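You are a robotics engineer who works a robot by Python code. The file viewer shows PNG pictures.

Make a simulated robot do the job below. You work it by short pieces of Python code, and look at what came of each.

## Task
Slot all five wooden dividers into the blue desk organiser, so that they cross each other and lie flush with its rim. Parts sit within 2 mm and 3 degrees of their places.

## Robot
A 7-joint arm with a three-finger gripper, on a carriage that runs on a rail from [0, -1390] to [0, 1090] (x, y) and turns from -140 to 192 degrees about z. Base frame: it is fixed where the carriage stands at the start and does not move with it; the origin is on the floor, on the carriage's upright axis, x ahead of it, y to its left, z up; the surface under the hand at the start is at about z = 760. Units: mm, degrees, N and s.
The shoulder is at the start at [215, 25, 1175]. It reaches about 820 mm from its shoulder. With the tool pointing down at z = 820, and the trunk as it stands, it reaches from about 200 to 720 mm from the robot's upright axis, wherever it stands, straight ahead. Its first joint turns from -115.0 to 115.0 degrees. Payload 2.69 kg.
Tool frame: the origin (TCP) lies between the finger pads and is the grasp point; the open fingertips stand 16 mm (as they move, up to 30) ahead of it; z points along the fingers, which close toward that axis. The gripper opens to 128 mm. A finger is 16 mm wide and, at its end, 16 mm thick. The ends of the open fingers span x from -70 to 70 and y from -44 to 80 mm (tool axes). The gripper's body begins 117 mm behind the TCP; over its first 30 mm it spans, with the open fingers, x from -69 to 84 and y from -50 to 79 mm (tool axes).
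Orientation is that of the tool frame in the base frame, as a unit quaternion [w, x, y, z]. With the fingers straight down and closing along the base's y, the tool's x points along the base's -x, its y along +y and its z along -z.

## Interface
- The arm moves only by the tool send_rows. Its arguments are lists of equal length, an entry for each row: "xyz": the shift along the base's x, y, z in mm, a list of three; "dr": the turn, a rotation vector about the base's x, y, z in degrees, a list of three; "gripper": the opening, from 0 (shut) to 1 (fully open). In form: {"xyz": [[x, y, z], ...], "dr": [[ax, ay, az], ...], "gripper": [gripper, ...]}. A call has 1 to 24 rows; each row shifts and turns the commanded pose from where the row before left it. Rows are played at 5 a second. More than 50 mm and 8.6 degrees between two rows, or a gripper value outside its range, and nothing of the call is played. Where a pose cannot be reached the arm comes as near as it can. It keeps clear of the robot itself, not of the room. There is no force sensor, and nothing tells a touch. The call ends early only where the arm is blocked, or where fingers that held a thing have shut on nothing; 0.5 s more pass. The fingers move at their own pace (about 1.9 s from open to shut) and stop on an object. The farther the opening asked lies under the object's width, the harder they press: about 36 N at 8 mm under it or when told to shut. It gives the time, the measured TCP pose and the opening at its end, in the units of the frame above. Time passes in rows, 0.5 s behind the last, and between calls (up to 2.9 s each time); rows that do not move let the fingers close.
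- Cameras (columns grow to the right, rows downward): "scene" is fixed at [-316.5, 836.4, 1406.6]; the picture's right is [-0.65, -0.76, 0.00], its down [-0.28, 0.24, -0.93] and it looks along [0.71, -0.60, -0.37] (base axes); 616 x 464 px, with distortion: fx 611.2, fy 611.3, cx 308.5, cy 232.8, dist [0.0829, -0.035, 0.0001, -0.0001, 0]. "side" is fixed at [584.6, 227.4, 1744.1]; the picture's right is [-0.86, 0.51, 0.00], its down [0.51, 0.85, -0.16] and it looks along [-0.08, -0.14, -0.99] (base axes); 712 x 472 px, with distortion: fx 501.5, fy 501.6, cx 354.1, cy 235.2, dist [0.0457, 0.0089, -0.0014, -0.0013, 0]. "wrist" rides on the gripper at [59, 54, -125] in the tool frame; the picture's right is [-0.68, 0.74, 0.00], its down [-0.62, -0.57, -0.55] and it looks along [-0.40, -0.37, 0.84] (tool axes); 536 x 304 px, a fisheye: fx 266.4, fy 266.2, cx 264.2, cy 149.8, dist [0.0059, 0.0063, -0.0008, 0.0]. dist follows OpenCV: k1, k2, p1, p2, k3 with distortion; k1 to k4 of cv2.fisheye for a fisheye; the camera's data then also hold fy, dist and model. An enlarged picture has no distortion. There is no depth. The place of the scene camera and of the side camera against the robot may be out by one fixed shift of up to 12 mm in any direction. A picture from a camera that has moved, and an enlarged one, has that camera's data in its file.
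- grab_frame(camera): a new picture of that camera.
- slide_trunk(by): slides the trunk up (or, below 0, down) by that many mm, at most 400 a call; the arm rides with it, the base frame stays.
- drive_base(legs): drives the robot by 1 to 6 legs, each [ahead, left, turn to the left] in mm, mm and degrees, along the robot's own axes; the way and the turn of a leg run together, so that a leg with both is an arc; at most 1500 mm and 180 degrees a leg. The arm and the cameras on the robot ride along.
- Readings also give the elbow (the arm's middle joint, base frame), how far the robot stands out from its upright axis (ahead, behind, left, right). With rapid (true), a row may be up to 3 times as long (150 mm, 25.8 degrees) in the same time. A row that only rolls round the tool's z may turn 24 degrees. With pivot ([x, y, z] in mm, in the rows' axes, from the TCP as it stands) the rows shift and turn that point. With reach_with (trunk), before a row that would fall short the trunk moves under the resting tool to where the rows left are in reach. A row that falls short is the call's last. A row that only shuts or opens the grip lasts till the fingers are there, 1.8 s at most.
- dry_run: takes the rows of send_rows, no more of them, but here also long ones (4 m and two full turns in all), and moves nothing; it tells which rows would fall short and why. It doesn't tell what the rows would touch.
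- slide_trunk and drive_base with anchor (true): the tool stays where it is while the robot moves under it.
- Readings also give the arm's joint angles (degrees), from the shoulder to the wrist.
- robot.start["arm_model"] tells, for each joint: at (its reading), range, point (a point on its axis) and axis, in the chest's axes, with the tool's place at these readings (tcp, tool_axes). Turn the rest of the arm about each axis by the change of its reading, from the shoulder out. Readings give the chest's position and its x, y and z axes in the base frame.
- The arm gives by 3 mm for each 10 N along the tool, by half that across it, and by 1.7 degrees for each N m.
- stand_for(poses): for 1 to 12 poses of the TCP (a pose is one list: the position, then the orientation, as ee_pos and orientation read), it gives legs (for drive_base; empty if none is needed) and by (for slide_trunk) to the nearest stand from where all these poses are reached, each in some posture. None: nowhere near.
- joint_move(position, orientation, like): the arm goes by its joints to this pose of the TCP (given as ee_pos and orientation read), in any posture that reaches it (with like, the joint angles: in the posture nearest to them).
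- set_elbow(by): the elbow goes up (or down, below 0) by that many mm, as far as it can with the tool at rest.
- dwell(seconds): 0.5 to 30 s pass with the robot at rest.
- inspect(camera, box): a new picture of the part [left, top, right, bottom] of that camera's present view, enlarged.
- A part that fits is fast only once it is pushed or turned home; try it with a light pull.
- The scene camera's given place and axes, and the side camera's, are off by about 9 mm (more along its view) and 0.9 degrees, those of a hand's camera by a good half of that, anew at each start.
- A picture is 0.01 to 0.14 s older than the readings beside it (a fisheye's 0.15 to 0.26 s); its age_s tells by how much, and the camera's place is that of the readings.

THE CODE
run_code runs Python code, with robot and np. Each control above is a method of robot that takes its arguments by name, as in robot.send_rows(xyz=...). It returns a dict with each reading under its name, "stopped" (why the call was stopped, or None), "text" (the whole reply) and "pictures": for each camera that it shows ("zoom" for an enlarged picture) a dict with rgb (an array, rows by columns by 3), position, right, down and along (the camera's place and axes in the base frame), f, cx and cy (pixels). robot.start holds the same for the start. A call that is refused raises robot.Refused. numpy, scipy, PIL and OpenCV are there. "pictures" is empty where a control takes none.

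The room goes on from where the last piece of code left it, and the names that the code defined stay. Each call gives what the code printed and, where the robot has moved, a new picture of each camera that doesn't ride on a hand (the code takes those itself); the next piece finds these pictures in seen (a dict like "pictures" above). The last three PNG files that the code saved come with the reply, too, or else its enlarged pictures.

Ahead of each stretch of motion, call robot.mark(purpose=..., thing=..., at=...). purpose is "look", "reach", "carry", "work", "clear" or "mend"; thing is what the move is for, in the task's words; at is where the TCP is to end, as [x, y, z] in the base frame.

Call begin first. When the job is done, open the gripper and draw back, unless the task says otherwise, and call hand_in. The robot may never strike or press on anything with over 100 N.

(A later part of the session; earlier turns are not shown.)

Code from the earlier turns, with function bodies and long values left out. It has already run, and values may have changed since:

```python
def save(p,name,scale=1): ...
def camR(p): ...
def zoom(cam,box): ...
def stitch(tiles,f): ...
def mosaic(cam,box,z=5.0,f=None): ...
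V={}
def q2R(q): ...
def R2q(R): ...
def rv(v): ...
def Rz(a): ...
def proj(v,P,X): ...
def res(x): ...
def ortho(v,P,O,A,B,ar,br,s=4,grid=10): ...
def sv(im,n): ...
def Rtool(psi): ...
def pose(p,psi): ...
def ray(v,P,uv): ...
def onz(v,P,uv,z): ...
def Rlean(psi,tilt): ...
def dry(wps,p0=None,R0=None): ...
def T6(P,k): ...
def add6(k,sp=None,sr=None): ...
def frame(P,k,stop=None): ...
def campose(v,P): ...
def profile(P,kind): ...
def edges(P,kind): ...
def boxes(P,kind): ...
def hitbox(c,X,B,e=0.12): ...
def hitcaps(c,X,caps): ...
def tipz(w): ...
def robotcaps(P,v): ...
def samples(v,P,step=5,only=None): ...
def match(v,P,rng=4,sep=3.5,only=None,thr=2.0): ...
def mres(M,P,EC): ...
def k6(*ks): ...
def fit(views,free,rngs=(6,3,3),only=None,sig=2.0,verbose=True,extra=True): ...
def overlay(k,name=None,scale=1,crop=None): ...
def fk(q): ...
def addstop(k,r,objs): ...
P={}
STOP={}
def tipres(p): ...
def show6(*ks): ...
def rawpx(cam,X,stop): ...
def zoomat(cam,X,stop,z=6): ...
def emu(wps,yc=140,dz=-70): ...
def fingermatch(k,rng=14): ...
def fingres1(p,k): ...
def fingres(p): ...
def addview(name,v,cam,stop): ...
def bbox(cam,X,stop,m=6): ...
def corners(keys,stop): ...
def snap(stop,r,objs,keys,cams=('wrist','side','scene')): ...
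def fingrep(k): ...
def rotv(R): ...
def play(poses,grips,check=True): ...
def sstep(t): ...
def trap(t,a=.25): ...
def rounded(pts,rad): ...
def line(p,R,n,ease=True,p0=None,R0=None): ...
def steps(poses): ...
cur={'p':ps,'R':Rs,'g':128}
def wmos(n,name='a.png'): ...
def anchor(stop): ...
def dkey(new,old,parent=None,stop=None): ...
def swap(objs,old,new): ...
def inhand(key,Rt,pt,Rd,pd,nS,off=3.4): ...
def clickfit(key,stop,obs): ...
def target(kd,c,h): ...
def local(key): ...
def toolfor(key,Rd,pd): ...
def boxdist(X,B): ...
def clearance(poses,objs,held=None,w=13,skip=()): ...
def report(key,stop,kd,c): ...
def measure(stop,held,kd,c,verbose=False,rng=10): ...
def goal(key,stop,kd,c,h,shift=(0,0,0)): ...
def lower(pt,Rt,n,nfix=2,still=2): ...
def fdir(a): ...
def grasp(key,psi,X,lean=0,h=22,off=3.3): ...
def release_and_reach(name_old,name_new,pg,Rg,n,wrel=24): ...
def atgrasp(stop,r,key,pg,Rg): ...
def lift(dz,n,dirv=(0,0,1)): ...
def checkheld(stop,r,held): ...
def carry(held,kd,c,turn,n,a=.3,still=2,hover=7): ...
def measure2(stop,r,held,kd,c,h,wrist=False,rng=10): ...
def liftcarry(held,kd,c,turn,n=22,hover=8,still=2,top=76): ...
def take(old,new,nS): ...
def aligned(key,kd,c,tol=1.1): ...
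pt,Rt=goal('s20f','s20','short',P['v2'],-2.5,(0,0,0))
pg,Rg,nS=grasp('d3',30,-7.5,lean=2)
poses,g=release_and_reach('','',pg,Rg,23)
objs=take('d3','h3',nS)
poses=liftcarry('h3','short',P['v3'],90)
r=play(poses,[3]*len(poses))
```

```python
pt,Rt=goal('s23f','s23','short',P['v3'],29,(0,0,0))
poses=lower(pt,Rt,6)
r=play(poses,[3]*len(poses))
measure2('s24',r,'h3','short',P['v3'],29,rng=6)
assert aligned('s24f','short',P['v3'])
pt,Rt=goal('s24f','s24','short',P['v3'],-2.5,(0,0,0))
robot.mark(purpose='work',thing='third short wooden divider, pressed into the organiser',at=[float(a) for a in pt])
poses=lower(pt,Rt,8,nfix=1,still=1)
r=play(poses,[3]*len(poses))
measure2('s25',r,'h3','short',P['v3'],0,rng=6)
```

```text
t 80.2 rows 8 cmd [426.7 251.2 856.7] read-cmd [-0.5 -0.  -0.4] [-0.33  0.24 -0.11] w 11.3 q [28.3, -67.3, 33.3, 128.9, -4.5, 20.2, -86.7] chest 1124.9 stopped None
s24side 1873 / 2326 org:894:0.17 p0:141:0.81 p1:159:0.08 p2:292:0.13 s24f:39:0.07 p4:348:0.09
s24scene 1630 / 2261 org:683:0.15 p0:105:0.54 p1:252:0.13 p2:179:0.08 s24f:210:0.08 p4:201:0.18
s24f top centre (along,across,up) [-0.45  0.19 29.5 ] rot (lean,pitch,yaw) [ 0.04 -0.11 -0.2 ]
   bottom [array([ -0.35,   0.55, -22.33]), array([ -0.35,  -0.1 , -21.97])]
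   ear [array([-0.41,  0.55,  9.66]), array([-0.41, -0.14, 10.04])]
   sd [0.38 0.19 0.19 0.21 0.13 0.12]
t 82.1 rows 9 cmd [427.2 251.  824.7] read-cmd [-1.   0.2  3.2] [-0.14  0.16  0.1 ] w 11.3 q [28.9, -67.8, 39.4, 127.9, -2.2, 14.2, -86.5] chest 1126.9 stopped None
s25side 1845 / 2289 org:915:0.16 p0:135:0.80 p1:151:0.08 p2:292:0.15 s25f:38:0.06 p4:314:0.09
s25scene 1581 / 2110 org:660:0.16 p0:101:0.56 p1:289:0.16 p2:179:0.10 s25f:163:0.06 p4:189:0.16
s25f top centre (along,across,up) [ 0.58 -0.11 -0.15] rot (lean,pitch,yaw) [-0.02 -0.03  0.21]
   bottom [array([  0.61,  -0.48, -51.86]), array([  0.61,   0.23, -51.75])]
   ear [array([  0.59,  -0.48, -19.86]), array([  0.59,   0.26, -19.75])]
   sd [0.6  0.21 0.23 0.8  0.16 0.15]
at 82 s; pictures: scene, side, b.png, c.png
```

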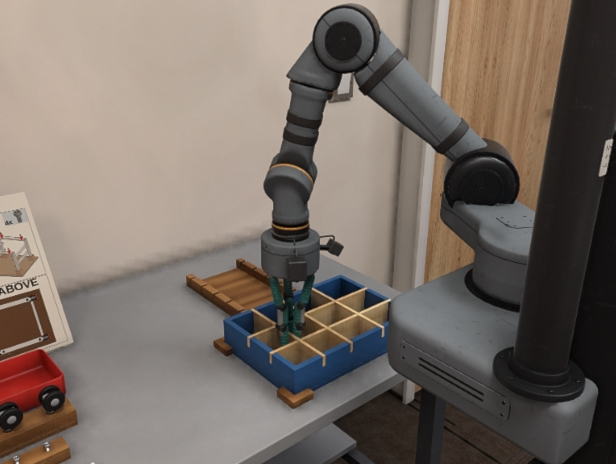

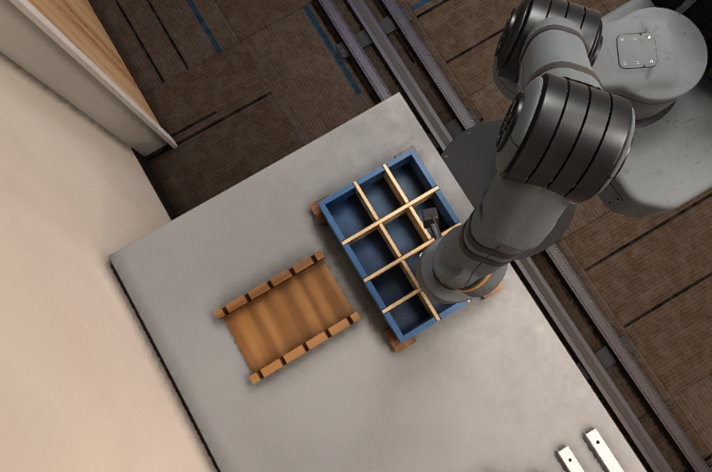

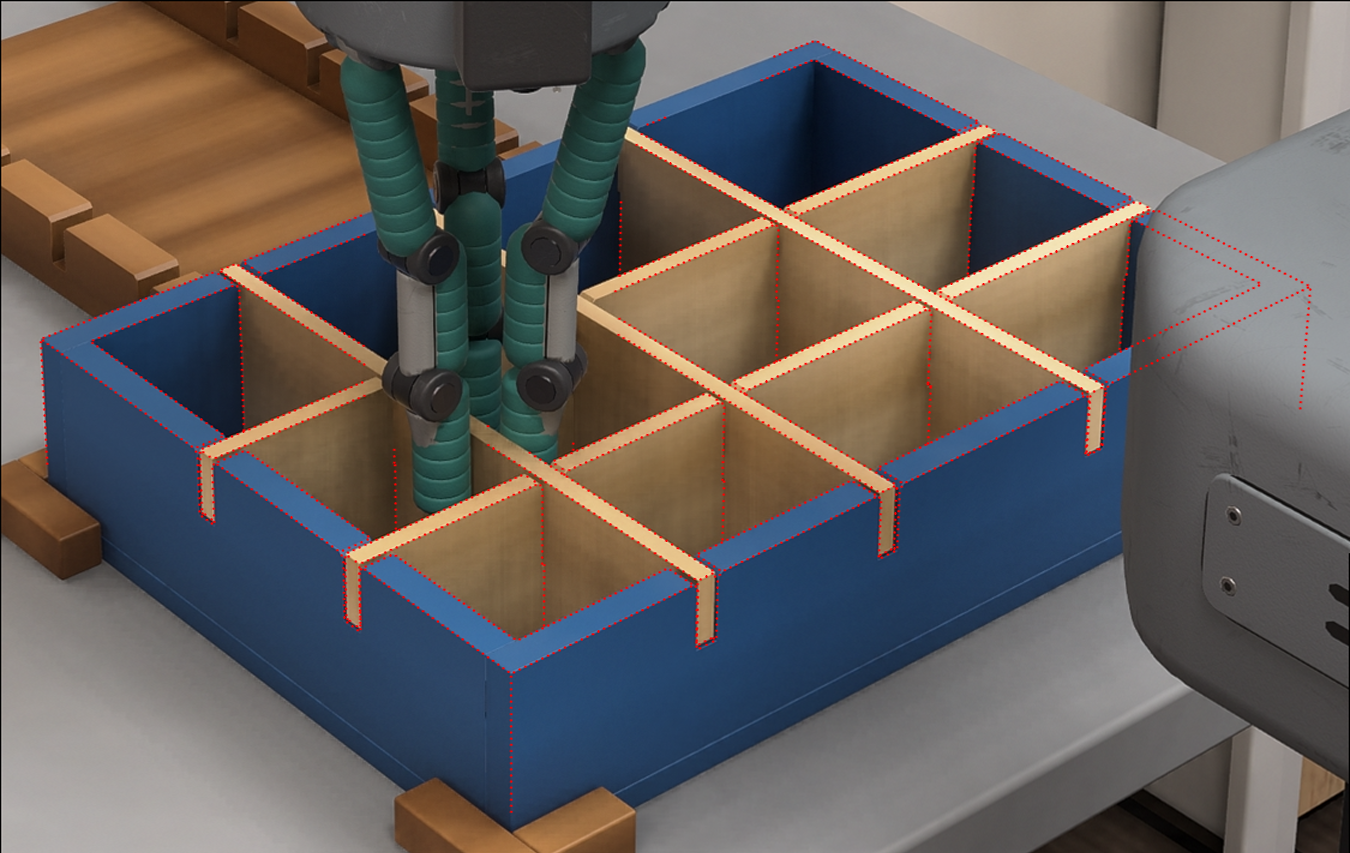

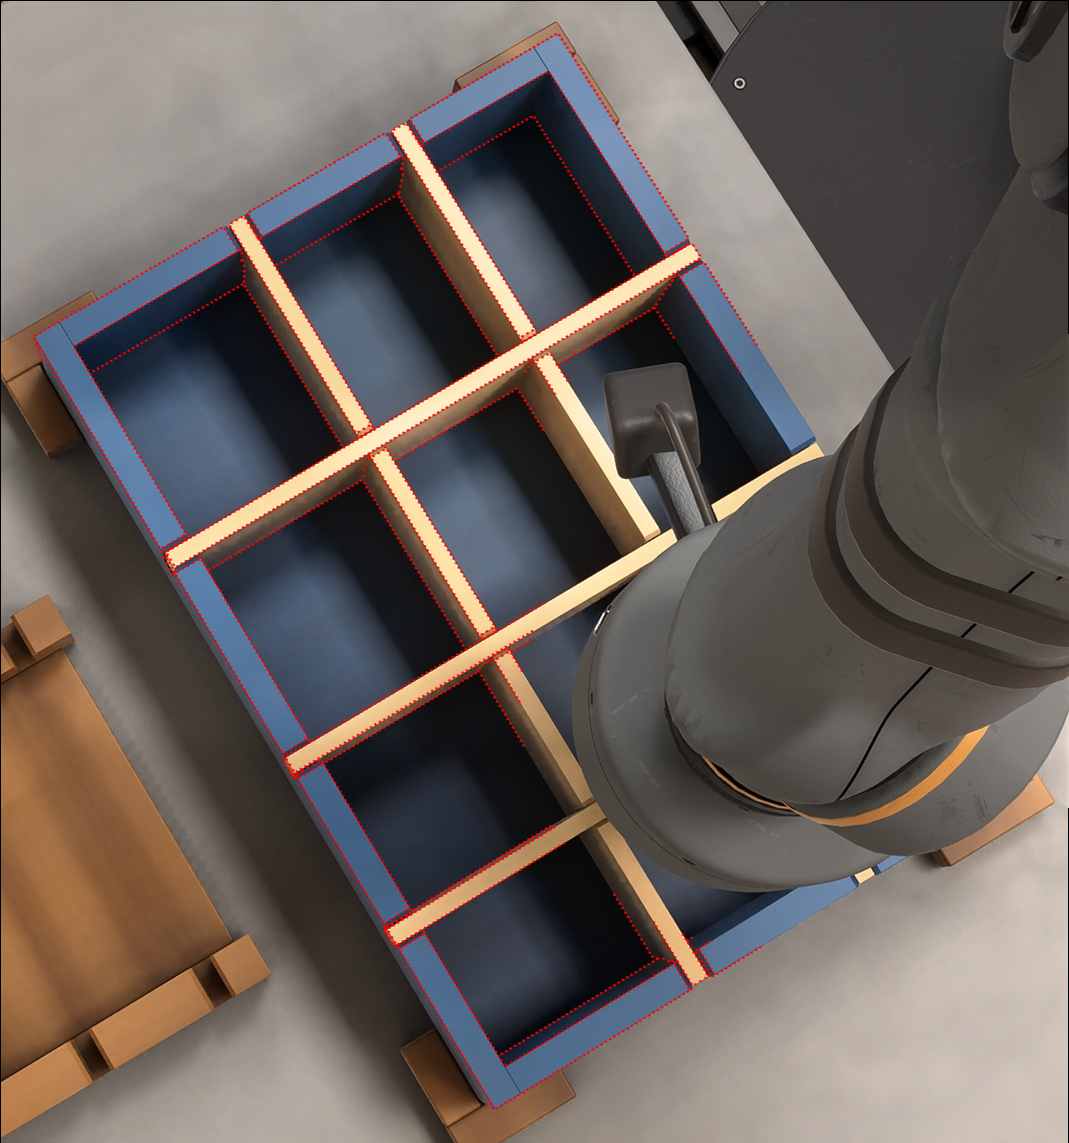

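```python
dkey('p3','s25f');objs=swap(objs,'h3','p3')
p0,R0=cur['p'].copy(),cur['R'].copy()
pe=p0+[-30,10,185]
f=rounded([p0,p0+[0,0,110],pe],[(60,60)]);n=11
poses=[(p0,R0)]+[(f(float(trap(t,.45))),R0) for t in np.arange(1,n+1)/n];poses+=[poses[-1]]*2
g=[24 if p[2]-p0[2]<55 else 128 for p,_ in poses]
cl=clearance(poses,objs,None,g);print(steps(poses),cl,g);assert min(cl)>1.5
robot.mark(purpose='clear',thing='blue desk organiser with its five dividers',at=[float(a) for a in pe])
r=play(poses,g)
n=snap('s26',r,objs,['org'])
fit(n[-2:],k6('p0','p1','p2','p3','p4'),rngs=(5,3,3),extra=False)
for k,kd,c in(('p4','long','u2'),('p1','long','u1'),('p2','short','v1'),('p0','short','v2'),('p3','short','v3')): report(k,None,kd,P[c])
save(V[n[-1]],'a.png',1);save(V[n[-2]],'b.png',1)
```

```text
(np.float64(31.4), np.float64(0.0)) [2.5, 2.5, 2.5, 2.5, 11.1, 49.5, 78.7, 107.7, 132.7, 151.4, 164.1, 170.9, 172.9, 172.9] [24, 24, 24, 24, 24, 128, 128, 128, 128, 128, 128, 128, 128, 128]
t 85.5 rows 14 cmd [ 397.2  261.  1009.7] read-cmd [-0.4  0.5 -1.2] [ 0.11 -0.11 -0.05] w 127.6 q [22.4, -65.4, 4.5, 124.9, -15.3, 58.4, -93.1] chest 1126.2 stopped None
tool by camera data - reading [ 2.17 -0.77 -0.88] [ 0.014 -0.049  0.07 ]
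s26side 2502 / 3148 org:1073:0.15 p0:261:0.09 p1:347:0.10 p2:297:0.08 p3:81:0.07 p4:443:0.10
s26scene 1908 / 2542 org:774:0.17 p0:194:0.04 p1:275:0.14 p2:185:0.03 p3:209:0.05 p4:271:0.17
p4 top centre (along,across,up) [-0.16 -0.   -0.08] rot (lean,pitch,yaw) [-0.06 -0.   -0.12]
   bottom [array([ -0.16,   0.24, -51.74]), array([ -0.16,  -0.36, -51.73])]
   ear [array([ -0.16,   0.29, -19.74]), array([ -0.16,  -0.34, -19.73])]
p1 top centre (along,across,up) [-0.1  -0.04 -0.09] rot (lean,pitch,yaw) [-0.06 -0.01 -0.09]
   bottom [array([ -0.1 ,   0.14, -51.76]), array([ -0.1 ,  -0.33, -51.72])]
   ear [array([ -0.1 ,   0.18, -19.76]), array([ -0.1 ,  -0.3 , -19.72])]
p2 top centre (along,across,up) [-0.21  0.08 -0.06] rot (lean,pitch,yaw) [ 0.25 -0.01 -0.  ]
   bottom [array([ -0.2 ,   0.3 , -51.74]), array([ -0.2 ,   0.3 , -51.69])]
   ear [array([ -0.21,   0.16, -19.74]), array([ -0.21,   0.16, -19.69])]
p0 top centre (along,across,up) [ 0.37  0.02 -0.1 ] rot (lean,pitch,yaw) [-0.1  -0.04 -0.09]
   bottom [array([  0.41,   0.09, -51.82]), array([  0.41,  -0.22, -51.69])]
   ear [array([  0.39,   0.15, -19.83]), array([  0.39,  -0.18, -19.69])]
p3 top centre (along,across,up) [ 0.48  0.04 -0.12] rot (lean,pitch,yaw) [-0.02 -0.03  0.15]
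   bottom [array([  0.5 ,  -0.22, -51.82]), array([  0.5 ,   0.27, -51.73])]
   ear [array([  0.49,  -0.22, -19.83]), array([  0.49,   0.29, -19.73])]
at 86 s; pictures: scene, side, a.png, b.png
```

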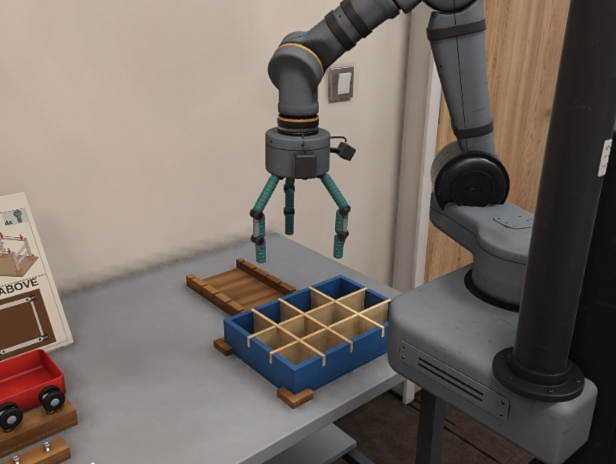

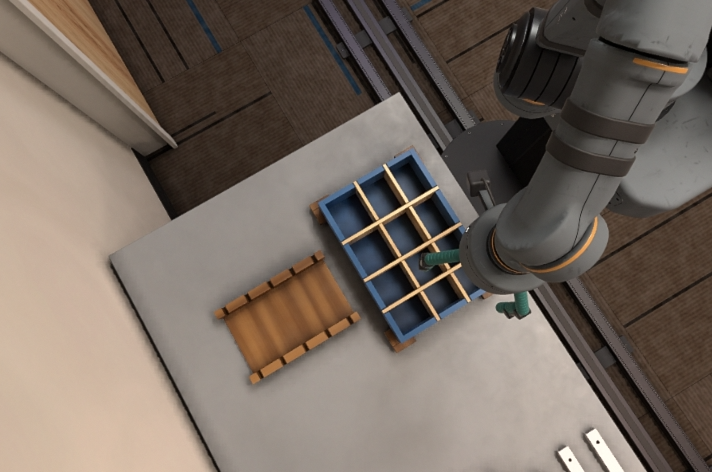

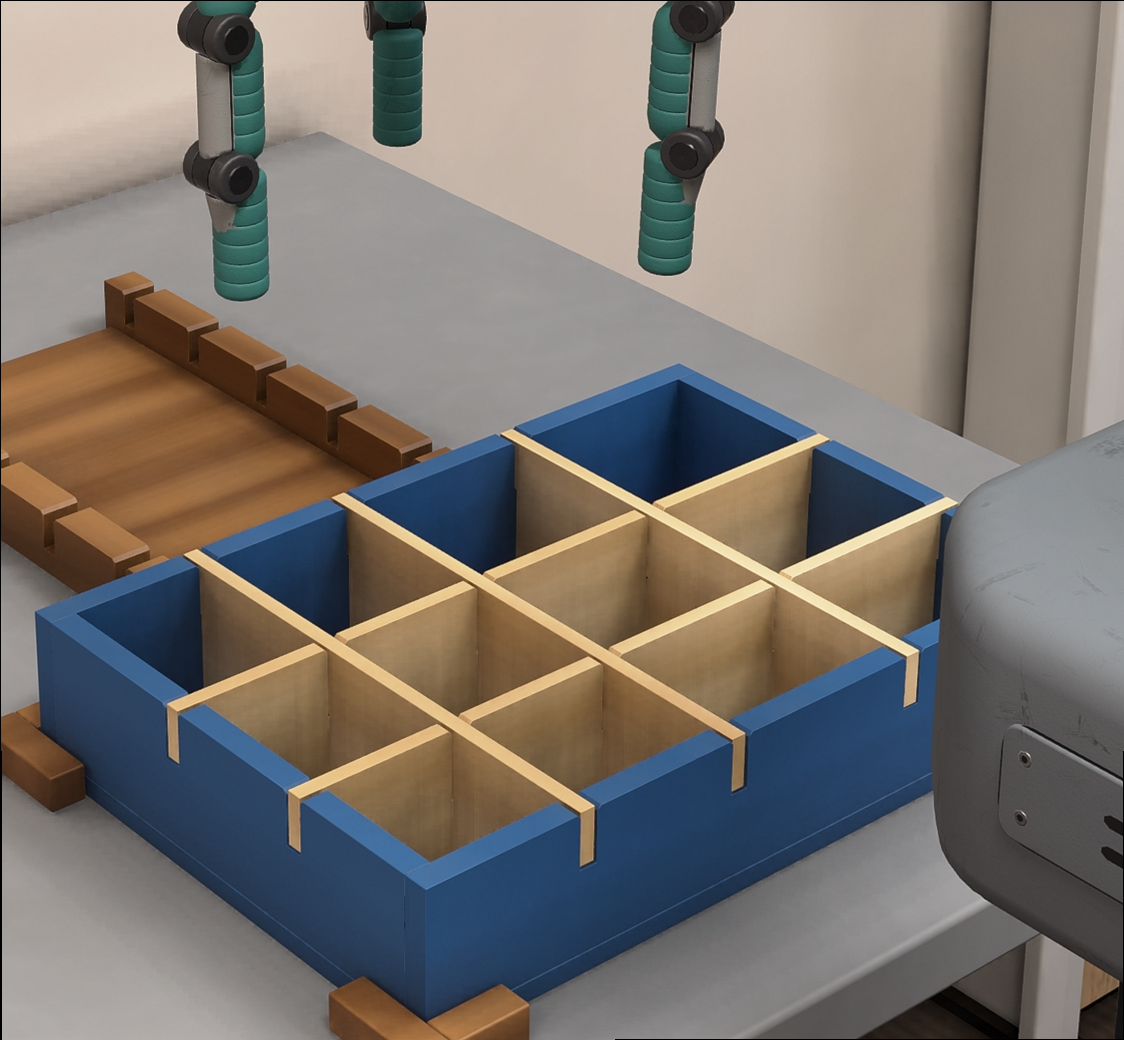

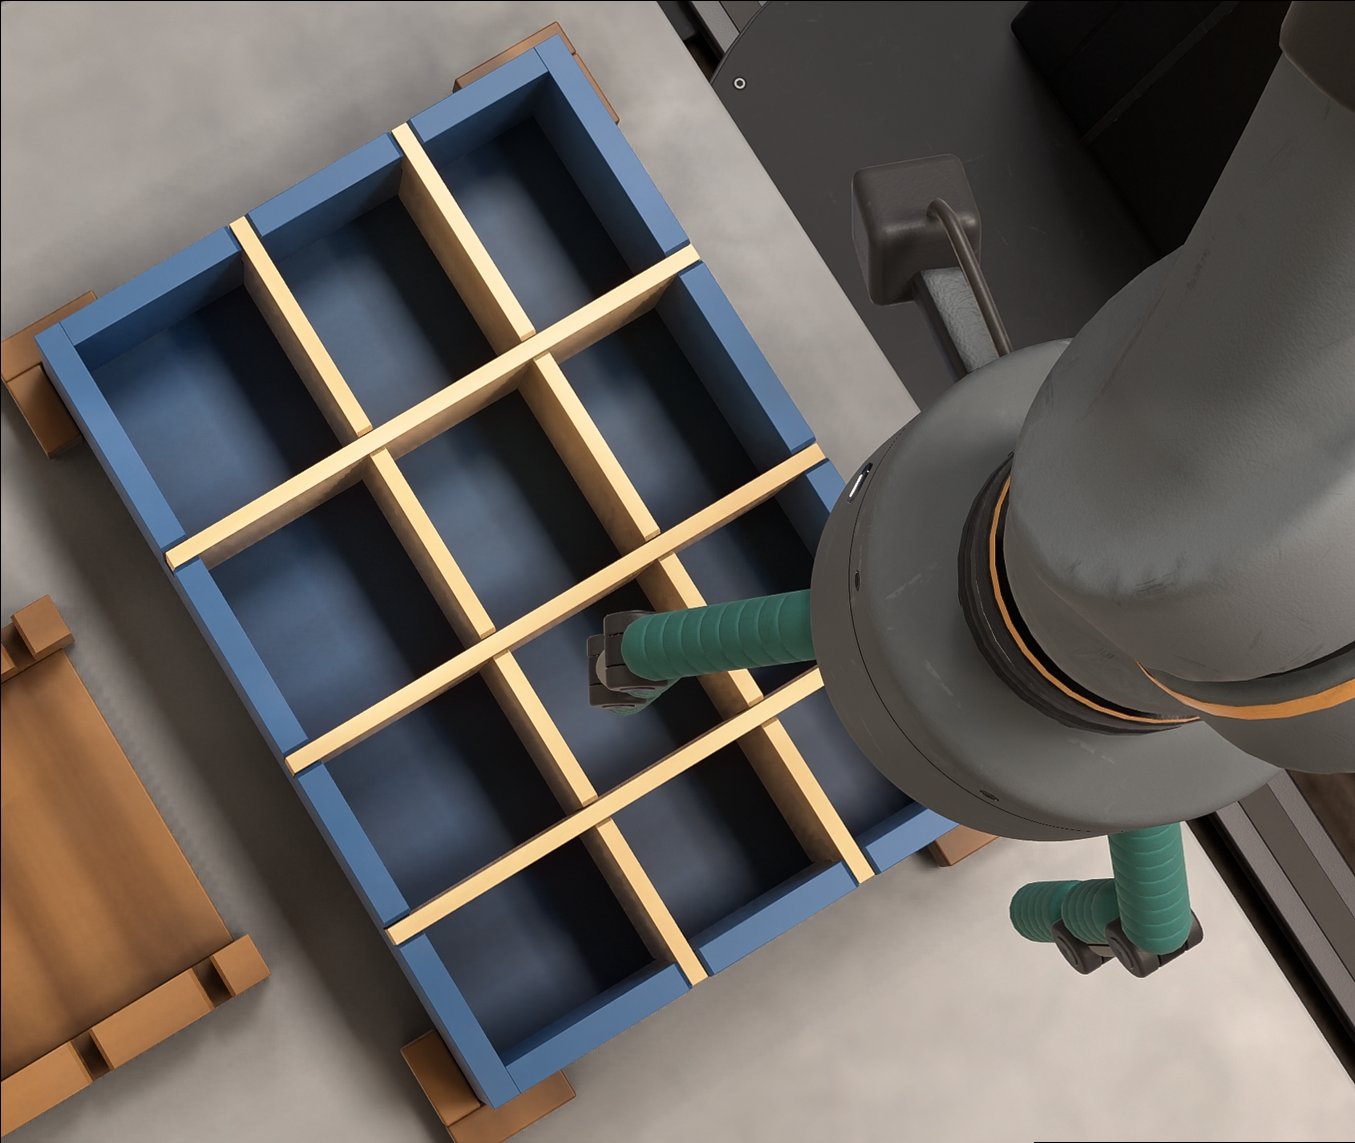

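Request:
hand_in()

```text
Handed in.
```

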